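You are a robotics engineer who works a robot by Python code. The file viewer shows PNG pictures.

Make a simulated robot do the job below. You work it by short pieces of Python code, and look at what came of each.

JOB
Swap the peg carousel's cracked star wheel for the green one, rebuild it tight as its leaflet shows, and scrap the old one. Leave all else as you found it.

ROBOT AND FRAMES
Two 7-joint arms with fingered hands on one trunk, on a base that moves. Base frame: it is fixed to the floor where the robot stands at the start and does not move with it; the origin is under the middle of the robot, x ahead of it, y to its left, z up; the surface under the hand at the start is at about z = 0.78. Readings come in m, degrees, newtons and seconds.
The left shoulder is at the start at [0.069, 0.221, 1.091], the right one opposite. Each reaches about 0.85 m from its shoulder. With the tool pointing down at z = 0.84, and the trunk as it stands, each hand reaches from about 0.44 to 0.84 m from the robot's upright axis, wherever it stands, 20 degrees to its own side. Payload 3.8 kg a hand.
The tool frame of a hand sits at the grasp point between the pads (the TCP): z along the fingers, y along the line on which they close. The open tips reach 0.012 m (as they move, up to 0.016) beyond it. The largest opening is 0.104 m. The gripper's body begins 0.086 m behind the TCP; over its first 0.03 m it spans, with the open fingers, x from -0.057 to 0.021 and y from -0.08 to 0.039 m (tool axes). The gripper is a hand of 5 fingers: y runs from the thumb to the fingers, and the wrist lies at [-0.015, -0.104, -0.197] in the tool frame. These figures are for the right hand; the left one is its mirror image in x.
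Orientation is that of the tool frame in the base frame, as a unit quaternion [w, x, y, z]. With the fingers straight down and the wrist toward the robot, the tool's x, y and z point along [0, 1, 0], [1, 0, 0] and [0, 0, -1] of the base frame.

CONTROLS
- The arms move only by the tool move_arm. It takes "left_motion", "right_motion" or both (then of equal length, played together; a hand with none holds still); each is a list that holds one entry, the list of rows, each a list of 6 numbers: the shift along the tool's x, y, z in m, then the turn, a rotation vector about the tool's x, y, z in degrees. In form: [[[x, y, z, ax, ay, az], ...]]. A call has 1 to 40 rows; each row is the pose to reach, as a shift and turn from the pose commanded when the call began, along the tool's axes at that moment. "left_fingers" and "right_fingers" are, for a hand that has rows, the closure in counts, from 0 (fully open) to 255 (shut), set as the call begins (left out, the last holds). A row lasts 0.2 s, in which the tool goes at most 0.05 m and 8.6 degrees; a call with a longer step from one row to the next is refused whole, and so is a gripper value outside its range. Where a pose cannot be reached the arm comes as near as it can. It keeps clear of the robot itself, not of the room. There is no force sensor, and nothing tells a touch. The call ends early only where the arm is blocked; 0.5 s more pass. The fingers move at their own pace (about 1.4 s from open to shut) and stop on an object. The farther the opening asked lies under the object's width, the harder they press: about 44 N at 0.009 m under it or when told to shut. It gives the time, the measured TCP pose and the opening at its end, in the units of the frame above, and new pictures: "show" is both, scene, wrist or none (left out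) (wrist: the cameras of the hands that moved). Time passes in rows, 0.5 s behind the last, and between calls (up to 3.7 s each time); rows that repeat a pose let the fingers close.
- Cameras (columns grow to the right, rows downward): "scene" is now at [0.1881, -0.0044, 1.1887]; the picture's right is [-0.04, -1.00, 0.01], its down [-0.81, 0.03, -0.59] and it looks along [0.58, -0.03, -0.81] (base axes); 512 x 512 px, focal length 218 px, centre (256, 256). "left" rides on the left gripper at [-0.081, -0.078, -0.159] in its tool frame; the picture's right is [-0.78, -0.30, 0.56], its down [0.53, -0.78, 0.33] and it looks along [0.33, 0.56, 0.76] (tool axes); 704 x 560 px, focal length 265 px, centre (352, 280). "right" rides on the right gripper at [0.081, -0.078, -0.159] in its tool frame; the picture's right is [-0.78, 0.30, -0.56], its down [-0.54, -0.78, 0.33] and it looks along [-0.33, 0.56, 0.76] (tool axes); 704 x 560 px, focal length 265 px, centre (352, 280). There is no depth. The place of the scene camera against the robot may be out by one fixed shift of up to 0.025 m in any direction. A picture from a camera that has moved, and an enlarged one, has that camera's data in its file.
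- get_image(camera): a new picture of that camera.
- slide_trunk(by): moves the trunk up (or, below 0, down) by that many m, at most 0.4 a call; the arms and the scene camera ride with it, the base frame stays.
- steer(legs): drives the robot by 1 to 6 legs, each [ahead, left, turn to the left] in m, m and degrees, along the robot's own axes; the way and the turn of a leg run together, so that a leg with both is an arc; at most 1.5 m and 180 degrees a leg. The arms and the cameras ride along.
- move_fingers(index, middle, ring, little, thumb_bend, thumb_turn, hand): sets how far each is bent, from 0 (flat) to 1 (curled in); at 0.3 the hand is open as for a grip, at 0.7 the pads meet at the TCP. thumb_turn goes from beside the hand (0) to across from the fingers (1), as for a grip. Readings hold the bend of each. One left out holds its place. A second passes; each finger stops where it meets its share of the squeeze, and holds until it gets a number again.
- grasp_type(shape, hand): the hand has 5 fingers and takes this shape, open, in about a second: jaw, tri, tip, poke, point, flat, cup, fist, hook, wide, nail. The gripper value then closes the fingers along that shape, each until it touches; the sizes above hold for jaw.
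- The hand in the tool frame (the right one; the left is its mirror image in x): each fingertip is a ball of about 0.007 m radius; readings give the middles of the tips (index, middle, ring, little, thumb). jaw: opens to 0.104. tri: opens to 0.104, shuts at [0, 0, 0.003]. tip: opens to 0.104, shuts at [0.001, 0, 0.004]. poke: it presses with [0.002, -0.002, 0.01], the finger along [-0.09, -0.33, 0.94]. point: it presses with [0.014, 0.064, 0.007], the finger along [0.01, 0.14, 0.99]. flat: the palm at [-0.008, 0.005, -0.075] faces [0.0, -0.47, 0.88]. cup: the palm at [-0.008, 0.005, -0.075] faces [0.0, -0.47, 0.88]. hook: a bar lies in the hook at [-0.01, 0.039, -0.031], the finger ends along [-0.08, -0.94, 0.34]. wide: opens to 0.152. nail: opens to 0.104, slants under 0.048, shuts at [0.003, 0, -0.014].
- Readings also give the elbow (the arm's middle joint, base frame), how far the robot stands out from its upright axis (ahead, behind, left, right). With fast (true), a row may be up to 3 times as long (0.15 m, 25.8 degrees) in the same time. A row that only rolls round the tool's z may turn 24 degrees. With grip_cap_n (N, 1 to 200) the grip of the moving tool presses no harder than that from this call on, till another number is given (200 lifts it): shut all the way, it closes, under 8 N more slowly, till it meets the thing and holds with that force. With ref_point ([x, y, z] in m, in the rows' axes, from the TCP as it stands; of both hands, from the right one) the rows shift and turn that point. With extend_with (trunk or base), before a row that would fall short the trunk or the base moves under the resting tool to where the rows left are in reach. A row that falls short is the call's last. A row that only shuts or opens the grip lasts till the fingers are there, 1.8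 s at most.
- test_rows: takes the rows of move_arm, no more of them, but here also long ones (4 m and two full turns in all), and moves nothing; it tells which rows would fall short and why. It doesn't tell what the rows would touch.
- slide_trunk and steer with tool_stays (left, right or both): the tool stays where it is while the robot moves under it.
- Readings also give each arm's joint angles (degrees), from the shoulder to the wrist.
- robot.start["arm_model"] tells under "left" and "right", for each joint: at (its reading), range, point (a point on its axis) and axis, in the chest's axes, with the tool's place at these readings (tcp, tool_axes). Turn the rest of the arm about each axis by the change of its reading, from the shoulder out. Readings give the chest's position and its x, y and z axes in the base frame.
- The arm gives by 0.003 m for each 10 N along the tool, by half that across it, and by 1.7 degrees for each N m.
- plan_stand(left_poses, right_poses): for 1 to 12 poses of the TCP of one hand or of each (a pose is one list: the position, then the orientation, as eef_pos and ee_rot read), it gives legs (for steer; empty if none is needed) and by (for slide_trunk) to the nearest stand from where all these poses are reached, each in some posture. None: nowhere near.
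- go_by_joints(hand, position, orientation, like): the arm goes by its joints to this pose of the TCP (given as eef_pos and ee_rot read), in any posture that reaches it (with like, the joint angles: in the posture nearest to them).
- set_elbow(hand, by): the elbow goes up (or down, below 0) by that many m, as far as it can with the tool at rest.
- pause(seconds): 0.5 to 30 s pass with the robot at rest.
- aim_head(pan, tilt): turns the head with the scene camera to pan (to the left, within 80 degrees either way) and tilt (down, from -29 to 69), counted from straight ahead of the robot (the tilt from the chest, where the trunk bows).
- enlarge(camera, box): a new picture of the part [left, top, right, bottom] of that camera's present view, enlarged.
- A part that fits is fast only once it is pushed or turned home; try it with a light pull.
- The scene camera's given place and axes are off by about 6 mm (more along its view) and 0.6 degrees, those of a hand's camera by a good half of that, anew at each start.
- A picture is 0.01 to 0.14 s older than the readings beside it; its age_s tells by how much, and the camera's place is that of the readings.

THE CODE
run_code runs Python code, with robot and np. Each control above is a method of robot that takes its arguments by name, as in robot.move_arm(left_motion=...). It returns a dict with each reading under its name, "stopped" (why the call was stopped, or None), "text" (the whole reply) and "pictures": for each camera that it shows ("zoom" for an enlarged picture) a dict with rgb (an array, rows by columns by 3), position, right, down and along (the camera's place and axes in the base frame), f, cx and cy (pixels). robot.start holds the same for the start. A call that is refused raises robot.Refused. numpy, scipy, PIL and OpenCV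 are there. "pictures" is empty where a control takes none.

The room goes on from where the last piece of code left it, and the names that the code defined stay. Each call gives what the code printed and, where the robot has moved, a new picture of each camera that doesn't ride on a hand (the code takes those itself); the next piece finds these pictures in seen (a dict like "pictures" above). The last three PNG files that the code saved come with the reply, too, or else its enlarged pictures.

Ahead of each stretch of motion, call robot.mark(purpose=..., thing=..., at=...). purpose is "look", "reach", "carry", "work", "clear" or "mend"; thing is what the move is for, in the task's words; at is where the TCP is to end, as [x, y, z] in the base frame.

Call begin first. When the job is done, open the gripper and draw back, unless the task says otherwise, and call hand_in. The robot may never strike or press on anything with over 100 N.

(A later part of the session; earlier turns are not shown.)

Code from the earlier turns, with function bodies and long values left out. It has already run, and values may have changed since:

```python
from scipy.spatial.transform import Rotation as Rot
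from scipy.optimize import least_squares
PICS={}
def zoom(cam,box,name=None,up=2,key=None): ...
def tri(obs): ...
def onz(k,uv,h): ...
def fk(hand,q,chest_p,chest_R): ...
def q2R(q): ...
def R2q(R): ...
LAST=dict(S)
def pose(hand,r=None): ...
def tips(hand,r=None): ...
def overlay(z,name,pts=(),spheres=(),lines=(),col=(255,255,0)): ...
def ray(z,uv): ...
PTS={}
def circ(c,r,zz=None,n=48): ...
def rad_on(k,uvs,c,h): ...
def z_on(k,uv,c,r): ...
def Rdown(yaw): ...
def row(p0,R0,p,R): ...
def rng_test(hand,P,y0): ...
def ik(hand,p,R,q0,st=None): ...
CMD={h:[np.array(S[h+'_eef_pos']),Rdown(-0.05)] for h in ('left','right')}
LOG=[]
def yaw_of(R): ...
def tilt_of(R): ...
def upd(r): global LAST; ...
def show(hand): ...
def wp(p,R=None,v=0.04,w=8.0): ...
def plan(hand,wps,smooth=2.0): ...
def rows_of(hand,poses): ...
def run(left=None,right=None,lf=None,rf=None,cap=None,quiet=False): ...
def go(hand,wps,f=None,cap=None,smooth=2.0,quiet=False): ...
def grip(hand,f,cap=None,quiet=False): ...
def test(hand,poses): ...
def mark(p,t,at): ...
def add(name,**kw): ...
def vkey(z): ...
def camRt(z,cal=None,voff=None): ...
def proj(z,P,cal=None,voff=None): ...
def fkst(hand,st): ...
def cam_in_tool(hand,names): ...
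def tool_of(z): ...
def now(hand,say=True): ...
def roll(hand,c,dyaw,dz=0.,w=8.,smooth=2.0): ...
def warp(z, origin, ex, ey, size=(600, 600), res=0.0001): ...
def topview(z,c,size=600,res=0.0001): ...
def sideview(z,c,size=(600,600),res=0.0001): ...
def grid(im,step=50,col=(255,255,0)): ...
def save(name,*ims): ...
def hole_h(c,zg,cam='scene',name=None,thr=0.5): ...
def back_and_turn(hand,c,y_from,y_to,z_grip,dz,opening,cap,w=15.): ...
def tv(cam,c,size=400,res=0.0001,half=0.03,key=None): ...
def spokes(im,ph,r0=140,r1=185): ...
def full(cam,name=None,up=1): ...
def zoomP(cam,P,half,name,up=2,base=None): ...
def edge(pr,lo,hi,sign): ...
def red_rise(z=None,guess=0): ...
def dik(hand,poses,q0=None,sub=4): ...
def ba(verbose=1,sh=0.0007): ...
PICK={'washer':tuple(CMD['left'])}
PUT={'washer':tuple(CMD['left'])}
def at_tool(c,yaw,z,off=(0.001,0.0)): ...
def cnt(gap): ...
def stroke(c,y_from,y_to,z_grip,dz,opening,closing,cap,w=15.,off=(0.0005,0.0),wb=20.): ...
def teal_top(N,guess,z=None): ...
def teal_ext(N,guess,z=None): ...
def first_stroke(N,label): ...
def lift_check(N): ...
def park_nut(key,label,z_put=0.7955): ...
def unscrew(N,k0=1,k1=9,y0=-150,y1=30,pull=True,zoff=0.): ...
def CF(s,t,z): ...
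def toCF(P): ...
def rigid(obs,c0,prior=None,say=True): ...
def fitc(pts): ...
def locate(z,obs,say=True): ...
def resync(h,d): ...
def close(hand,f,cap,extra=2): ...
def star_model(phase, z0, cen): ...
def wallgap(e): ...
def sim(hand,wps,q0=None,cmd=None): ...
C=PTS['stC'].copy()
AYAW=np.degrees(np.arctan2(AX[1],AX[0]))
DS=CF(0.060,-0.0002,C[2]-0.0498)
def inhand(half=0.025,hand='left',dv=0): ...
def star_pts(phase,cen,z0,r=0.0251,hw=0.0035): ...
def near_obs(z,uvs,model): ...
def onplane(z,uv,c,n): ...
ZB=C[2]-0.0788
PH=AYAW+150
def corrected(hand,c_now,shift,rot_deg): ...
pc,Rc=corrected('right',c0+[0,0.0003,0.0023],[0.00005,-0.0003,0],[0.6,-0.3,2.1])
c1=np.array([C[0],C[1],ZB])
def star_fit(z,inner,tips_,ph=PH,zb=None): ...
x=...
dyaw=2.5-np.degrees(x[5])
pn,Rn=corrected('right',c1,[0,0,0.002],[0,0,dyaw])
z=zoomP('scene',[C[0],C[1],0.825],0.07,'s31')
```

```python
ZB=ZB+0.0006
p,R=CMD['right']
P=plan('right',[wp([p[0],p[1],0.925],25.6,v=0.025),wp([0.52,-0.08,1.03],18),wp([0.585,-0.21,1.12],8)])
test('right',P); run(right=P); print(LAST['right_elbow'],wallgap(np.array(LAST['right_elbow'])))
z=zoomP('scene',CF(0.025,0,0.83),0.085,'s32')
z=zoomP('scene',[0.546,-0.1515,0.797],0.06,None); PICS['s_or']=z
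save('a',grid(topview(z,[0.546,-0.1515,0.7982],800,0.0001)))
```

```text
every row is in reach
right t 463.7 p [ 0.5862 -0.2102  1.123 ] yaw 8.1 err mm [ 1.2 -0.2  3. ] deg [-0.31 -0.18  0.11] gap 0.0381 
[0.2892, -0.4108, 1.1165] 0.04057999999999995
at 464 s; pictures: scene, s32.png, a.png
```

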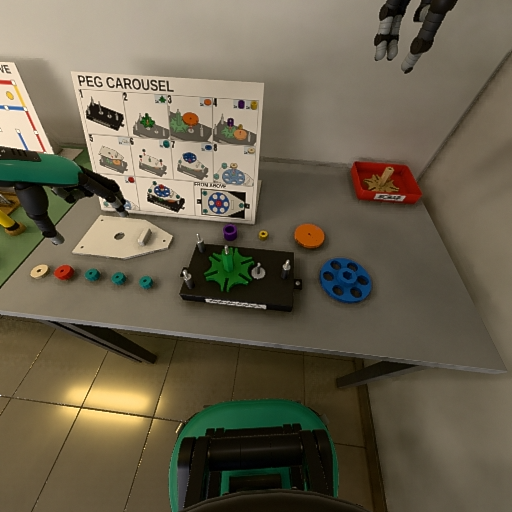

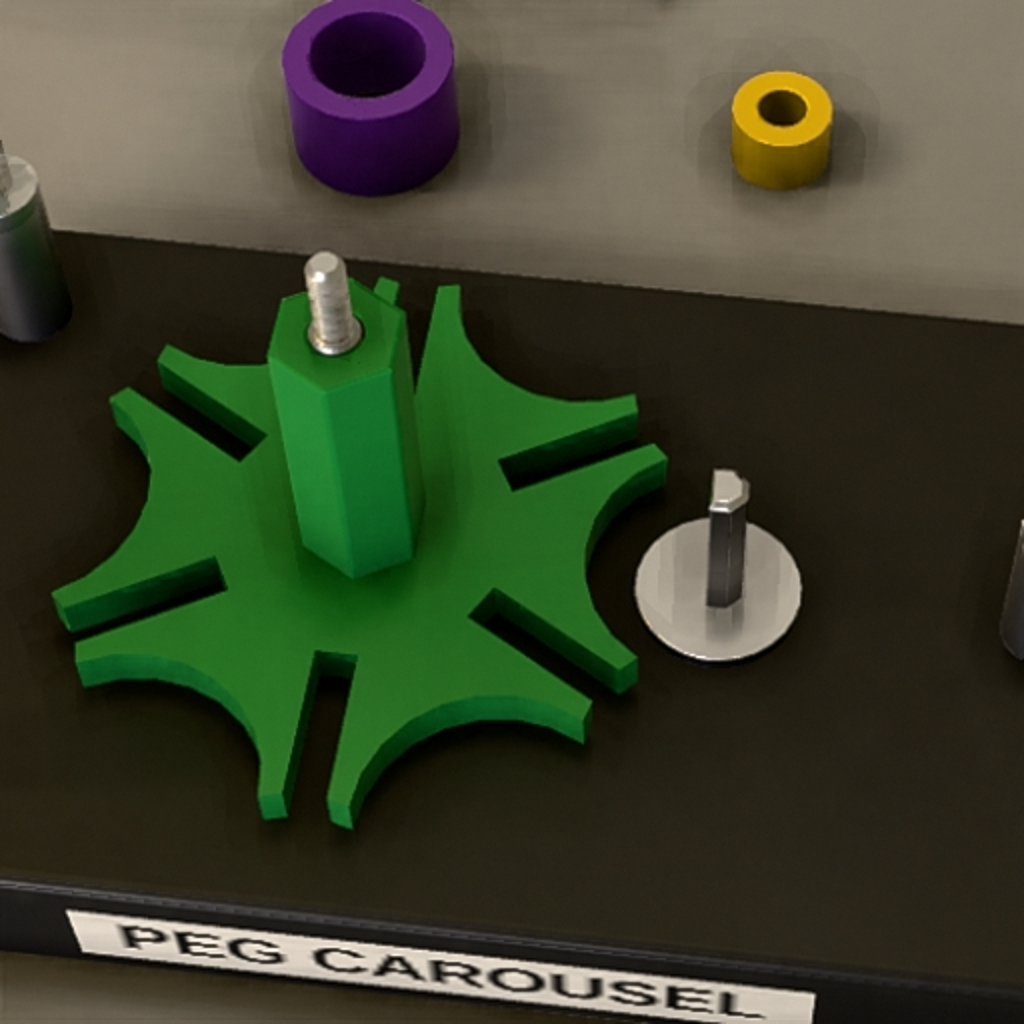

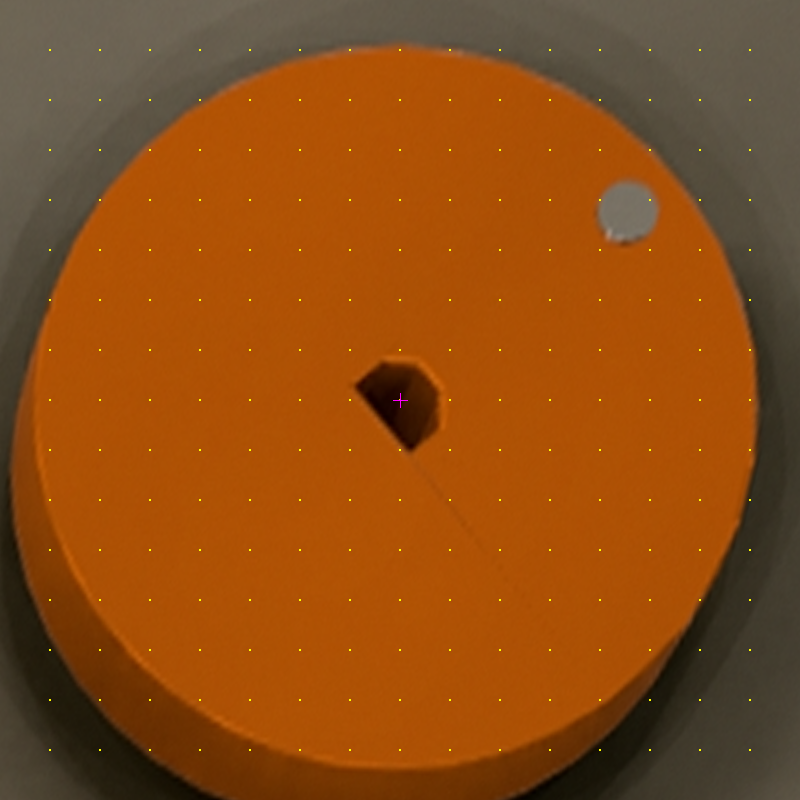

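```python
z=full('scene','s.png')
print(CMD['left'][0], yaw_of(CMD['left'][1]))
```

```text
[0.47 0.27 0.93] -50.00000000000001
at 464 s; pictures: s.png.png
```

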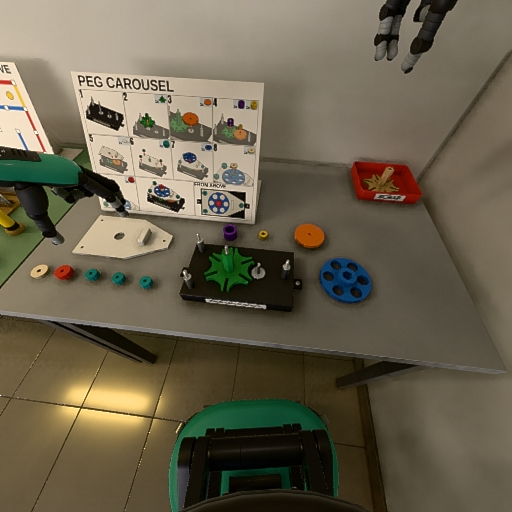

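```python
zo=zoomP('scene',np.array([0.5453,-0.1512,0.795]),0.05,'zo')
zl=zoom('scene',[150,80,265,150],'zl')
zc=zoomP('scene',np.array([0.436,0.015,0.83]),0.08,'zc')
```

```text
at 464 s; pictures: zo.png, zl.png, zc.png
```

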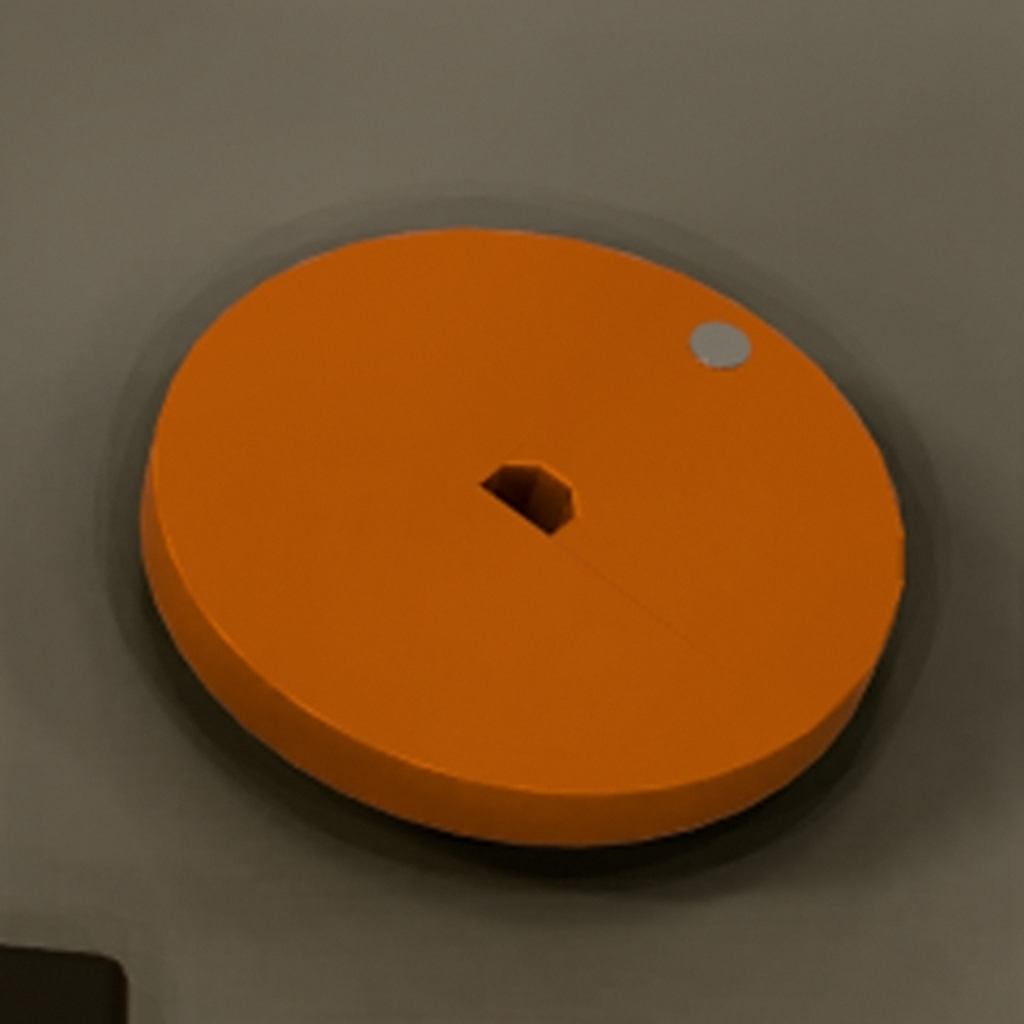

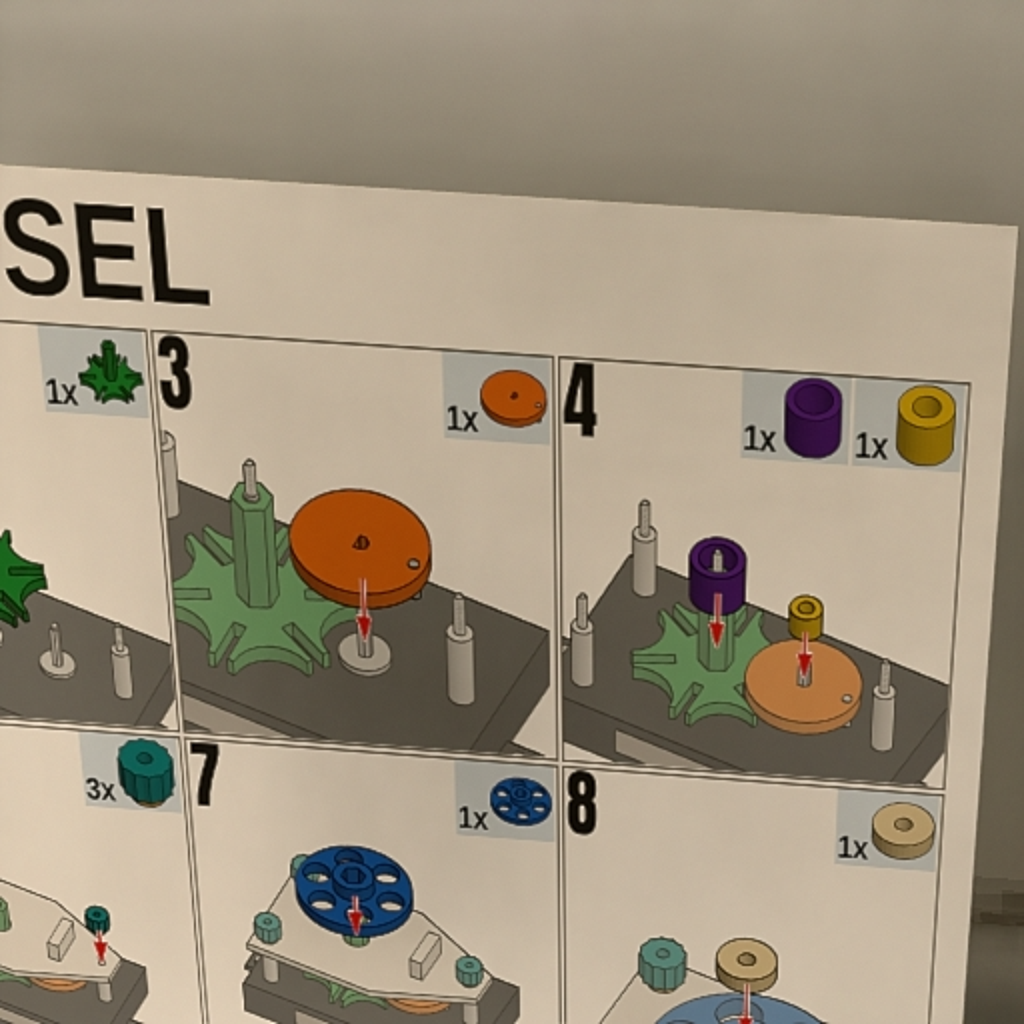

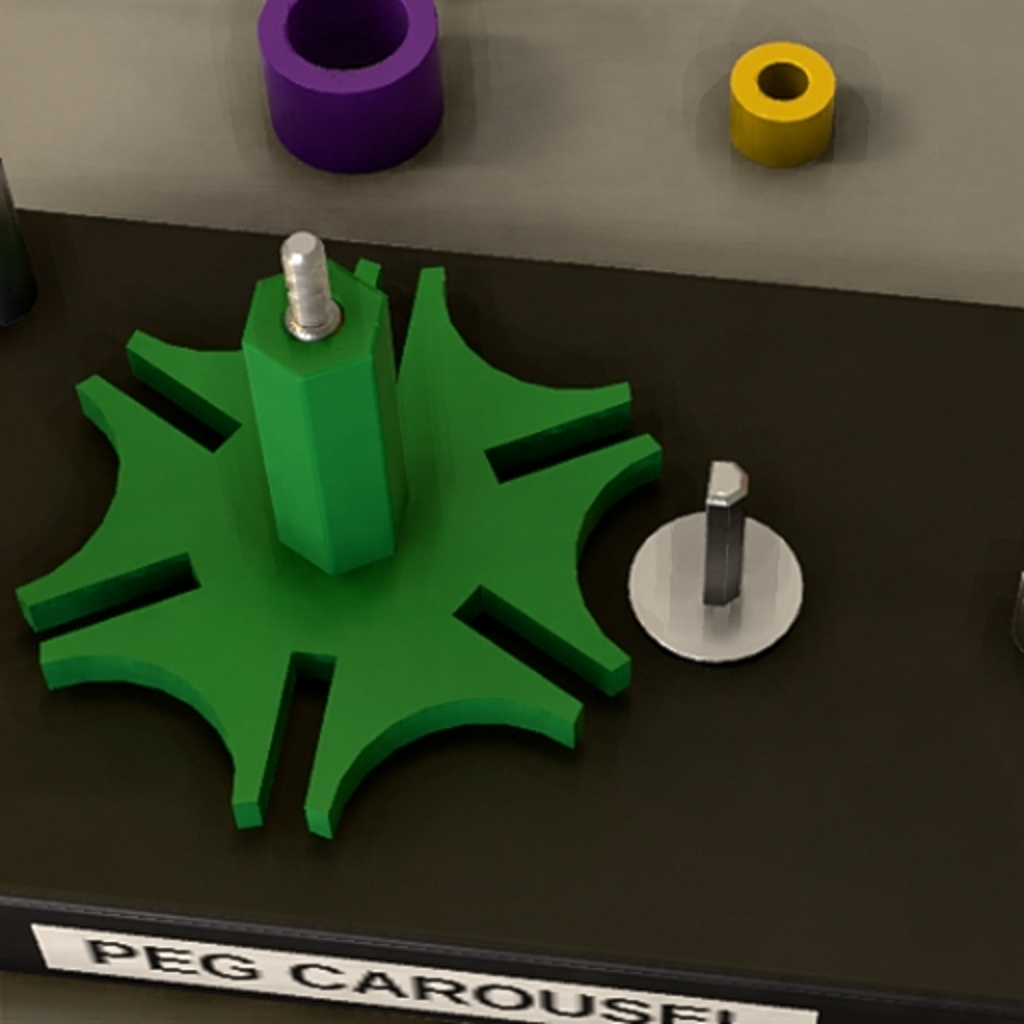

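```python
rim=[(470,229),(300,262),(190,345),(153,455),(200,590),(330,718),(480,784),(570,794),(700,776),(830,700),(900,580),(880,440),(780,322),(620,246)]
for zz in (0.797,0.798,0.799):
    P=np.array([onz(zo,uv,zz) for uv in rim]); c,e=fitc(P); pin=onz(zo,(720,345),zz); a=onz(zo,(481,484),zz); b=onz(zo,(550,535),zz)
    print(zz,c.round(4),e.round(4),'pin',pin.round(4),np.linalg.norm(pin[:2]-c[:2]).round(4),np.degrees(np.arctan2(*(pin[:2]-c[:2])[::-1])).round(2),'flat normal',(np.degrees(np.arctan2(*(b-a)[1::-1]))+90).round(2),np.linalg.norm(b-a).round(4), 'flat dist',np.cross((b-a)[:2]/np.linalg.norm(b-a),c[:2]-a[:2]).round(4))
print(DS, AYAW, PUT.keys(), PUT.get('orange'), PICK.get('orange'))
zd=zoomP('scene',DS-[0,0,0.012],0.022,'zd')
save('tv',topview(zd,DS,500,0.00005),topview(zd,[DS[0],DS[1],ZB],500,0.0001))
```

```text
0.797 [ 0.5468 -0.1519  0.0363] 0.0009 pin [ 0.566  -0.1748  0.797 ] 0.0299 -50.12 flat normal -50.8 0.0087 flat dist 0.0023
0.798 [ 0.5459 -0.1515  0.0362] 0.0009 pin [ 0.565  -0.1743  0.798 ] 0.0298 -50.12 flat normal -50.8 0.0086 flat dist 0.0023
0.799 [ 0.5451 -0.1511  0.0361] 0.0009 pin [ 0.5641 -0.1739  0.799 ] 0.0298 -50.12 flat normal -50.8 0.0086 flat dist 0.0023
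[ 0.4308 -0.0166  0.8437] -99.10876170936402 dict_keys(['washer', 'blue', 't3', 't2', 't1', 'plate', 'yellow', 'purple', 'orange']) (array([ 0.545 , -0.15  ,  0.7985]), array([[ 1.,  0.,  0.],
       [ 0., -1.,  0.],
       [ 0.,  0., -1.]])) (array([ 0.4304, -0.0165,  0.832 ]), array([[ 0.6428, -0.766 ,  0.    ],
       [-0.766 , -0.6428,  0.    ],
       [ 0.    ,  0.    , -1.    ]]))
at 464 s; pictures: zd.png, tv.png
```

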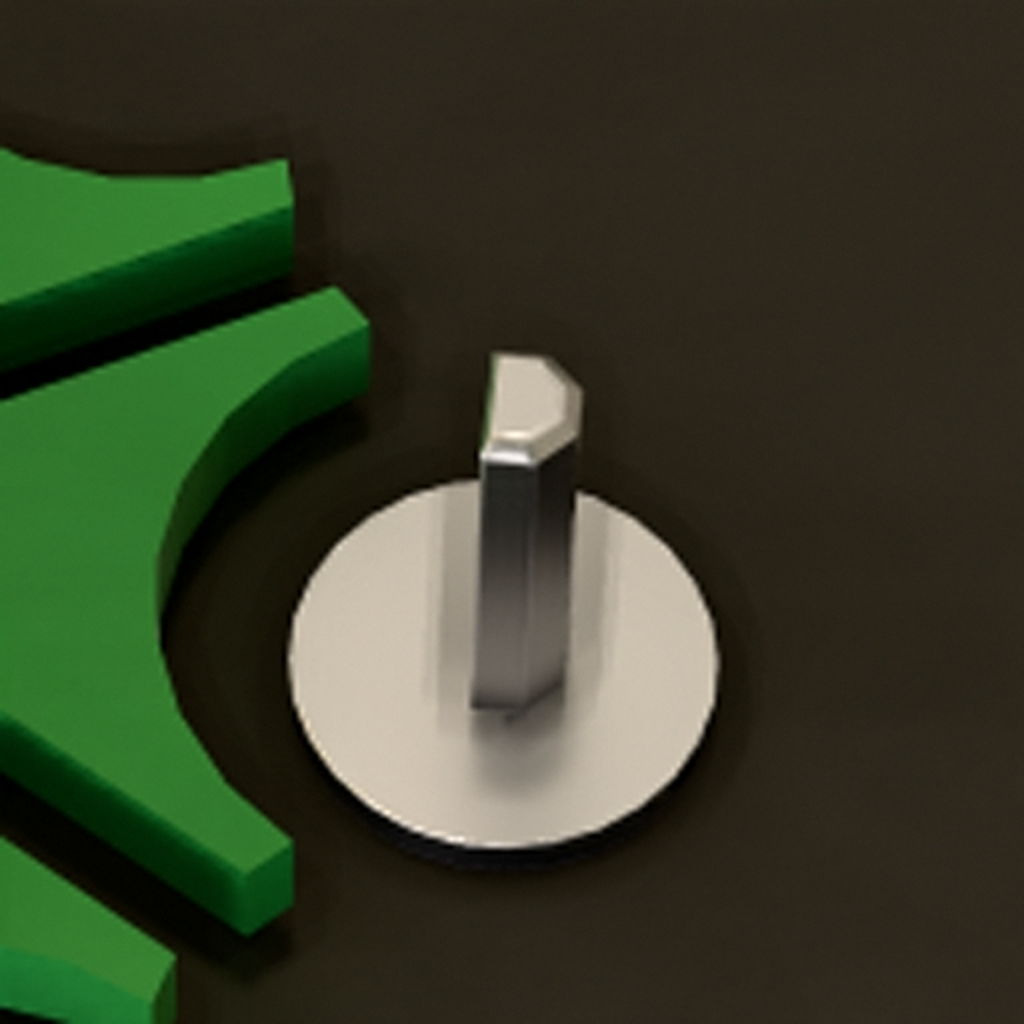

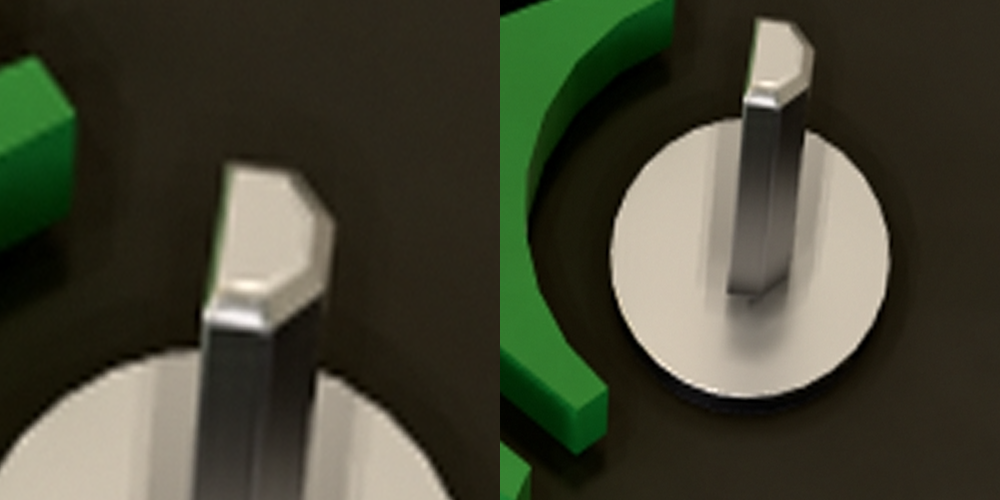

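```python
print(np.array(LAST['left_fingertips']).round(4))
for i,(h,c,st) in enumerate(LOG):
    if h=='left' and (np.linalg.norm(c[0]-PUT['orange'][0])<0.002 or np.linalg.norm(c[0]-PICK['orange'][0])<0.002):
        p,R=c
        print(i,p.round(4),round(yaw_of(R),1),st['left_finger_gap'],((np.array(st['left_fingertips'])-np.array(st['left_eef_pos']))@R).round(4).tolist() if 'left_eef_pos' in st else list(st.keys()))
OC=np.array([0.5455,-0.1513,0.798])
W=[wp([0.50,0.05,0.935],-70,v=0.045),wp([0.535,-0.12,0.925],-88,v=0.045),wp([OC[0],OC[1],0.87],-91,v=0.035),wp([OC[0],OC[1],0.835],-91,v=0.02)]
P=plan('left',W,3); test('left',P); print(len(P))
```

```text
[[-0.0091  0.0511  0.0042]
 [ 0.0088  0.0517  0.0037]
 [ 0.0246 -0.0076 -0.0555]
 [ 0.036  -0.0087 -0.0611]
 [-0.0001 -0.0524  0.0031]]
128 [ 0.4304 -0.0165  0.832 ] -140.0 0.0858 [[-0.3344, 0.292, 0.8277], [-0.3235, 0.2772, 0.8278], [-0.2684, 0.3022, 0.8872], [-0.2604, 0.2946, 0.8932], [-0.2502, 0.35, 0.829]]
129 [ 0.4304 -0.0165  0.832 ] -140.0 0.0656 [[-0.3267, 0.3008, 0.8277], [-0.3154, 0.2872, 0.8291], [-0.2683, 0.3062, 0.8958], [-0.2617, 0.2971, 0.9005], [-0.2587, 0.3467, 0.8286]]
131 [ 0.545  -0.15    0.7985] -90.0 0.0651 [[-0.554, -0.1899, 0.7951], [-0.5364, -0.19, 0.7965], [-0.5206, -0.1457, 0.8649], [-0.5091, -0.1436, 0.8703], [-0.5459, -0.1098, 0.7967]]
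132 [ 0.545  -0.15    0.7985] -90.0 0.0878 [[-0.5545, -0.2019, 0.7944], [-0.5366, -0.2025, 0.7949], [-0.5208, -0.1445, 0.8541], [-0.5095, -0.1434, 0.8615], [-0.5455, -0.0984, 0.7955]]
every row is in reach
16
at 464 s; pictures: scene
```

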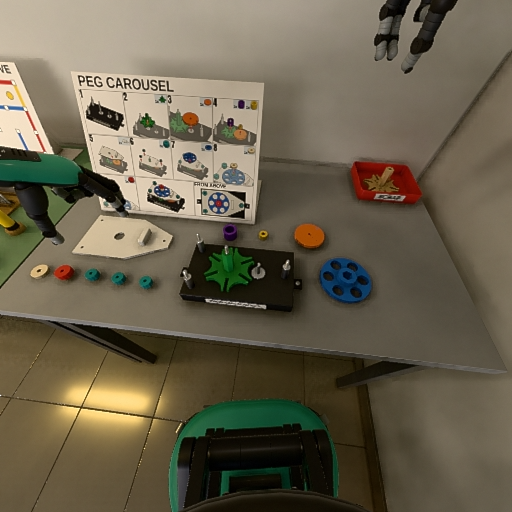

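```python
mark('reach','orange driver',[OC[0],OC[1],0.797])
run(left=P,lf=42)
zh=zoomP('left',OC,0.055,'zh'); zs=zoomP('scene',OC+[0,0,0.015],0.07,'zs')
overlay(zh,'zh',pts=[OC],lines=[circ(OC,0.036)])
```

```text
left t 467.4 p [ 0.5463 -0.1511  0.8332] yaw -90.6 err mm [ 0.8  0.2 -1.8] deg [ 0.11 -0.    0.43] gap 0.0878
at 467 s; pictures: scene, zs.png, zh.png
```

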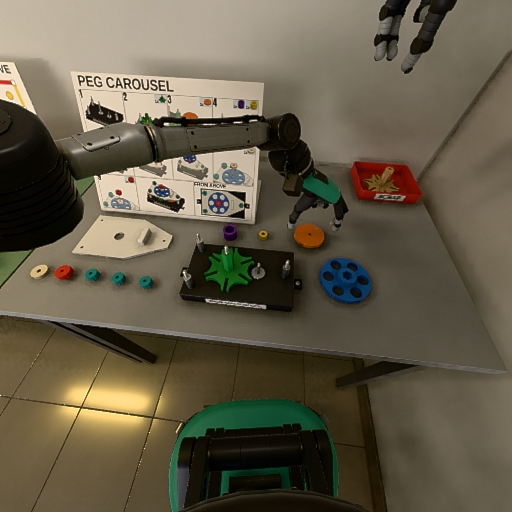

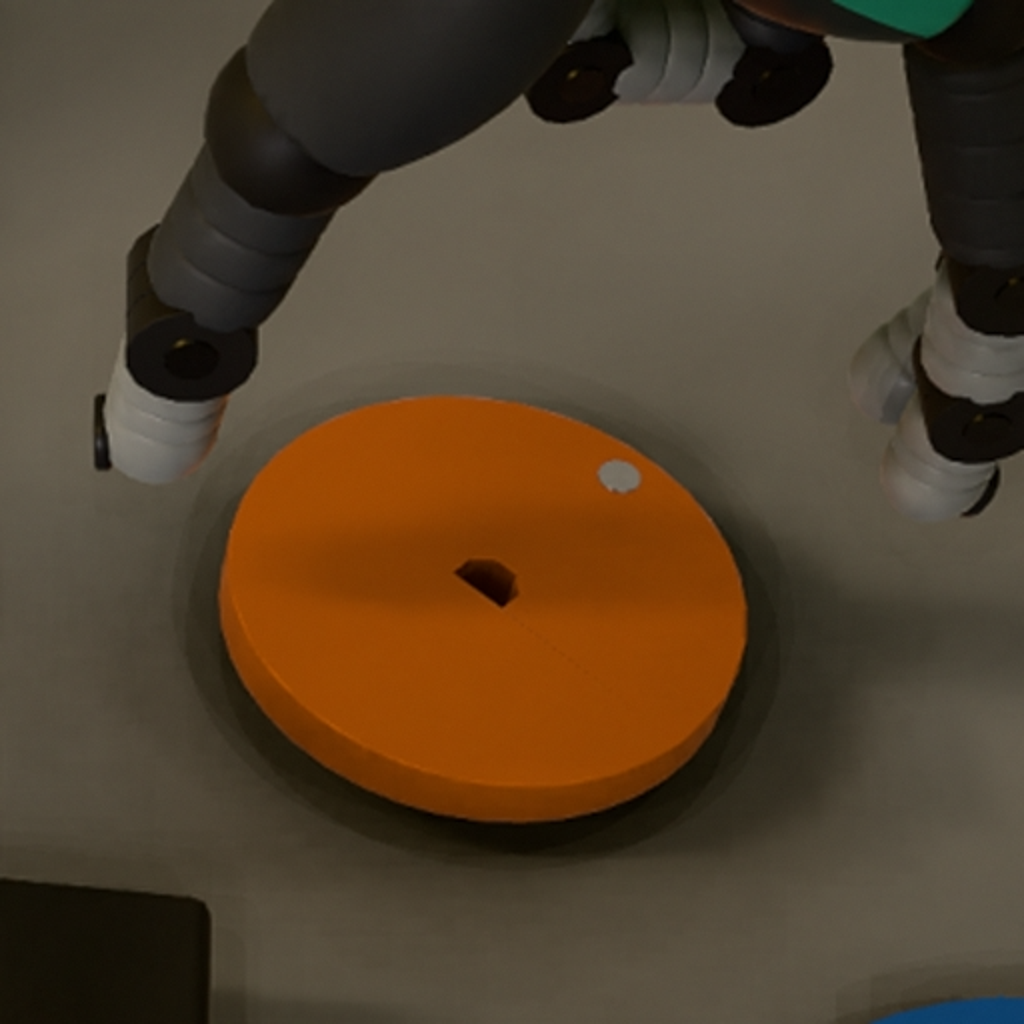

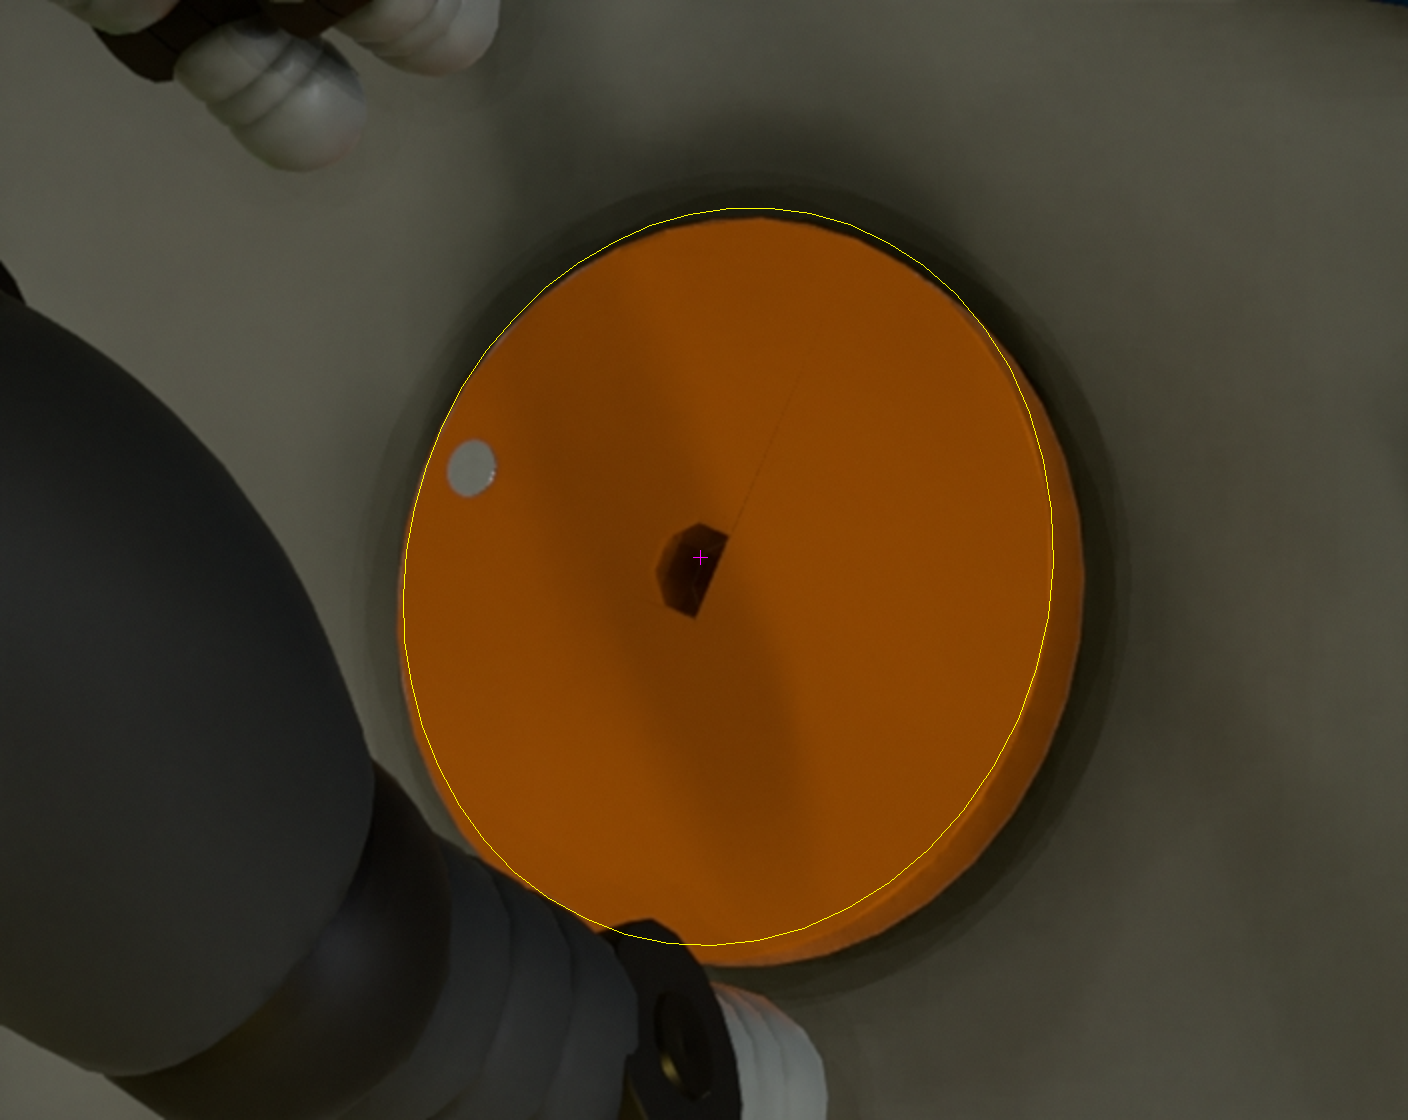

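```python
go('left',[wp([OC[0],OC[1],0.797],-91,v=0.015)])
close('left',102,14,2)
assert 0.060<LAST['left_finger_gap']<0.070
zg=inhand(0.05); 
mark('carry','orange driver',[DS[0],DS[1],0.831])
go('left',[wp([OC[0],OC[1],0.83],-91,v=0.015),wp([0.525,-0.125,0.90],-100,v=0.035),wp([DS[0]+0.008,DS[1]-0.008,0.905],-138,v=0.03),wp([DS[0],DS[1],0.89],-140,v=0.015),wp([DS[0],DS[1],0.867],-140,v=0.01)],smooth=2.5)
H=np.array([DS[0],DS[1],0.868])
zh=zoomP('left',H,0.06,'zh'); zs=zoomP('scene',H,0.055,'zs')
```

```text
left t 468.7 p [ 0.5486 -0.1502  0.7955] yaw -91.0 err mm [ 3.1  1.1 -1.5] deg [ 0.    0.   -0.03] gap 0.0878 
left t 470.2 p [ 0.5484 -0.1502  0.7954] yaw -91.0 err mm [ 2.9  1.1 -1.6] deg [ 0.    0.   -0.03] gap 0.0645 
  tips [[-0.0091, 0.0397, 0.0034], [0.0094, 0.0387, 0.0038], [-0.0001, -0.0405, 0.0027]]
left t 473.8 p [ 0.4311 -0.017   0.8656] yaw -139.8 err mm [ 0.3 -0.4 -1.4] deg [-0.06  0.15  0.2 ] gap 0.0648
at 474 s; pictures: scene, zh.png, zs.png
```

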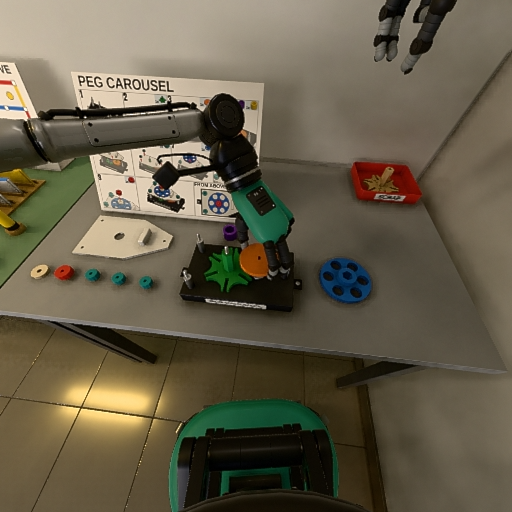

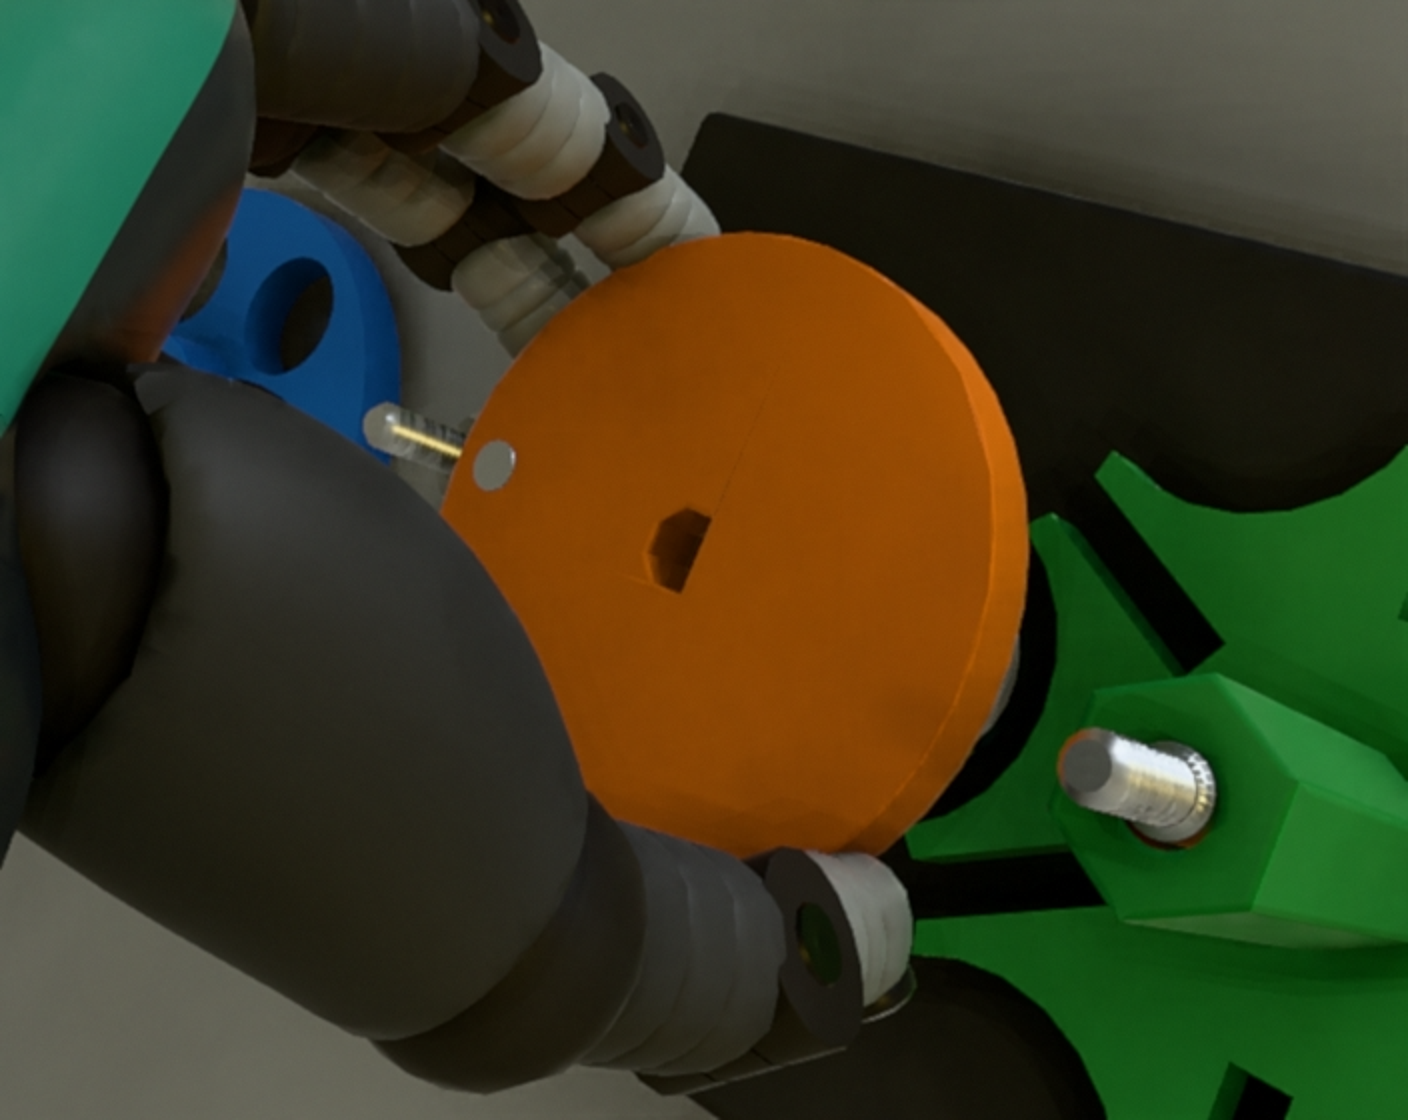

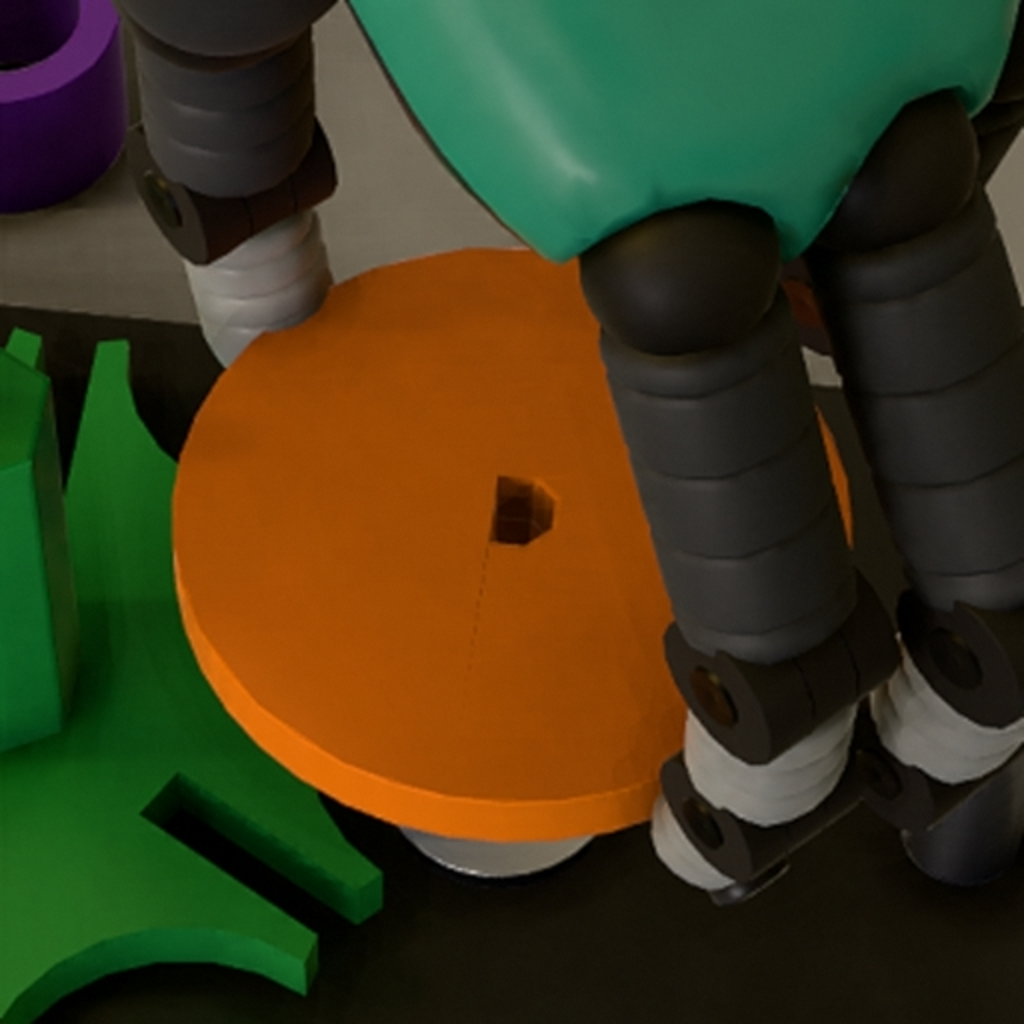

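```python
from scipy.ndimage import map_coordinates, gaussian_filter
def edge_pts(z,Pc,Pn,reach=12):
    """Pc: model points on an edge, Pn: neighbours along the edge; returns found pixels, normals, strength"""
    up=z.get('up',1); im=z.setdefault('_sm',np.stack([gaussian_filter(z['rgb'][...,k].astype(float),0.8) for k in range(3)],-1))
    a=np.atleast_2d(proj(z,Pc)); b=np.atleast_2d(proj(z,Pn)); t=b-a; t/=np.linalg.norm(t,axis=1)[:,None]; n=np.stack([t[:,1],-t[:,0]],1)
    s=np.arange(-reach,reach+0.01,0.25); out=[];st=[]
    for i in range(len(a)):
        pr=0
        for dt in (-3,0,3):
            q=(a[i]+dt*t[i]+s[:,None]*n[i])/up-0.5
            pr=pr+np.stack([map_coordinates(im[...,k],[q[:,1],q[:,0]],order=1,mode='nearest') for k in range(3)],-1)/3
        g=np.linalg.norm(np.gradient(pr,axis=0),axis=1)*4*up; j=g.argmax(); out.append(a[i]+s[j]*n[i]); st.append(g[j] if 1<j<len(s)-2 else 0)
    return np.array(out),n,np.array(st)
def fit_round(c0,rings,pts=(),prior=None,x0=None,reaches=(12,6,4),name=None,minst=1.5):
    """rings: (picture, radius, dz, yaw_from, yaw_to); pts: (picture, pixel, offset from c0). returns shift, rotvec about c0"""
    x=np.zeros(6) if x0 is None else np.array(x0,float)
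    def W(x,Q): return c0+x[:3]+Q@Rot.from_rotvec(x[3:]).as_matrix().T
    def ring(r,dz,a): return np.stack([r*np.cos(a),r*np.sin(a),np.full_like(a,dz)],1)
    for reach in reaches:
        E=[]
        for z,r,dz,a0,a1 in rings:
            a=np.radians(np.linspace(a0,a1,max(3,int(abs(a1-a0)/5)))); Q=ring(r,dz,a)
            uv,n,st=edge_pts(z,W(x,Q),W(x,ring(r,dz,a+0.01)),reach); k=st>minst
            if k.sum(): E.append((z,Q[k],uv[k],n[k]))
        def f(x):
            r=[((np.atleast_2d(proj(z,W(x,Q)))-uv)*n).sum(1)/(z['f']*z['up'])/0.001 for z,Q,uv,n in E]
            r+=[(proj(z,W(x,np.array([q]))[0])-np.array(uv))/(z['f']*z['up'])/0.0005 for z,uv,q in pts]
            pr=prior if prior is not None else (np.zeros(6),np.array([.01,.01,.01,.1,.1,.1]))
            r.append((x-pr[0])/pr[1]); return np.concatenate(r)
        s=least_squares(f,x,x_scale=0.001,loss='soft_l1'); x=s.x
    sd=np.sqrt(np.diag(np.linalg.pinv(s.jac.T@s.jac)))
    print('shift mm',(x[:3]*1000).round(2),'rot deg',np.degrees(x[3:]).round(2),'sd',(sd[:3]*1000).round(2),np.degrees(sd[3:]).round(2),'rms',np.sqrt(np.mean(s.fun**2)).round(2),'n',len(s.fun))
    if name:
        zs_=[]
        for z,*_ in rings:
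            if not any(z is y for y in zs_): zs_.append(z)
        for i,z in enumerate(zs_):
            overlay(z,name+str(i),pts=[W(x,np.array([q]))[0] for y,uv,q in pts if y is z],lines=[W(x,ring(r,dz,np.radians(np.linspace(a0,a1,40)))) for y,r,dz,a0,a1 in rings if y is z])
    return x
# model of the hole corners and pin from the table picture
x=fit_round(np.array([0.5457,-0.1514,0.798]),[(zo,0.036,0,-100,80),(zo,0.036,-0.008,100,240)],prior=(np.zeros(6),np.array([.01,.01,.0003,.003,.003,.001])))
O0=np.array([0.5457,-0.1514,0.798])+x[:3]
pin=onz(zo,(720,345),O0[2])-O0; th=np.arctan2(pin[1],pin[0]); Rz=lambda a:Rot.from_euler('z',a).as_matrix()
OM={k:Rz(-th)@(onz(zo,uv,O0[2])-O0) for k,uv in dict(pin=(720,345),a=(481,484),b=(550,535)).items()}
print(np.degrees(th),{k:(v*1000).round(2) for k,v in OM.items()})
locate(zh,[(PTS['stC'],(1088,768)),(PTS['stR'],(380,427))])
RA=Rz(np.radians(AYAW))
pts=[(zh,(494,465),RA@OM['pin']),(zh,(681,594),RA@OM['a']),(zh,(712,518),RA@OM['b']),(zs,(498,476),RA@OM['a']),(zs,(491,541),RA@OM['b'])]
x=fit_round(H,[],pts)
x=fit_round(H,[(zh,0.036,0,-170,-85),(zh,0.036,-0.008,60,150),(zs,0.036,0,55,90),(zs,0.036,0,-5,25),(zs,0.036,-0.008,110,195)],pts,x0=x,name='fo')
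```

```text
shift mm [-0.46  0.26  0.16] rot deg [-0.06 -0.11  0.  ] sd [0.31 0.18 0.34] [0.17 0.18 0.06] rms 0.22 n 69
-49.64166681050653 {'pin': array([30.37, -0.  ,  0.  ]), 'a': array([-1.65,  4.43,  0.  ]), 'b': array([-1.82, -4.21,  0.  ])}
cam corr [-1.02  1.33 -0.42] rms 0.73 true-cmd [-0.34 -0.18 -0.57] [-0.13 -0.    0.12]
shift mm [-1.51  0.12  2.21] rot deg [0.08 1.55 0.35] sd [0.06 0.14 0.19] [0.41 1.41 0.22] rms 0.34 n 16
shift mm [-1.47 -0.02  2.08] rot deg [-0.11  0.15  0.27] sd [0.05 0.07 0.11] [0.2  0.28 0.22] rms 0.53 n 77
at 474 s; pictures: fo0.png, fo1.png
```

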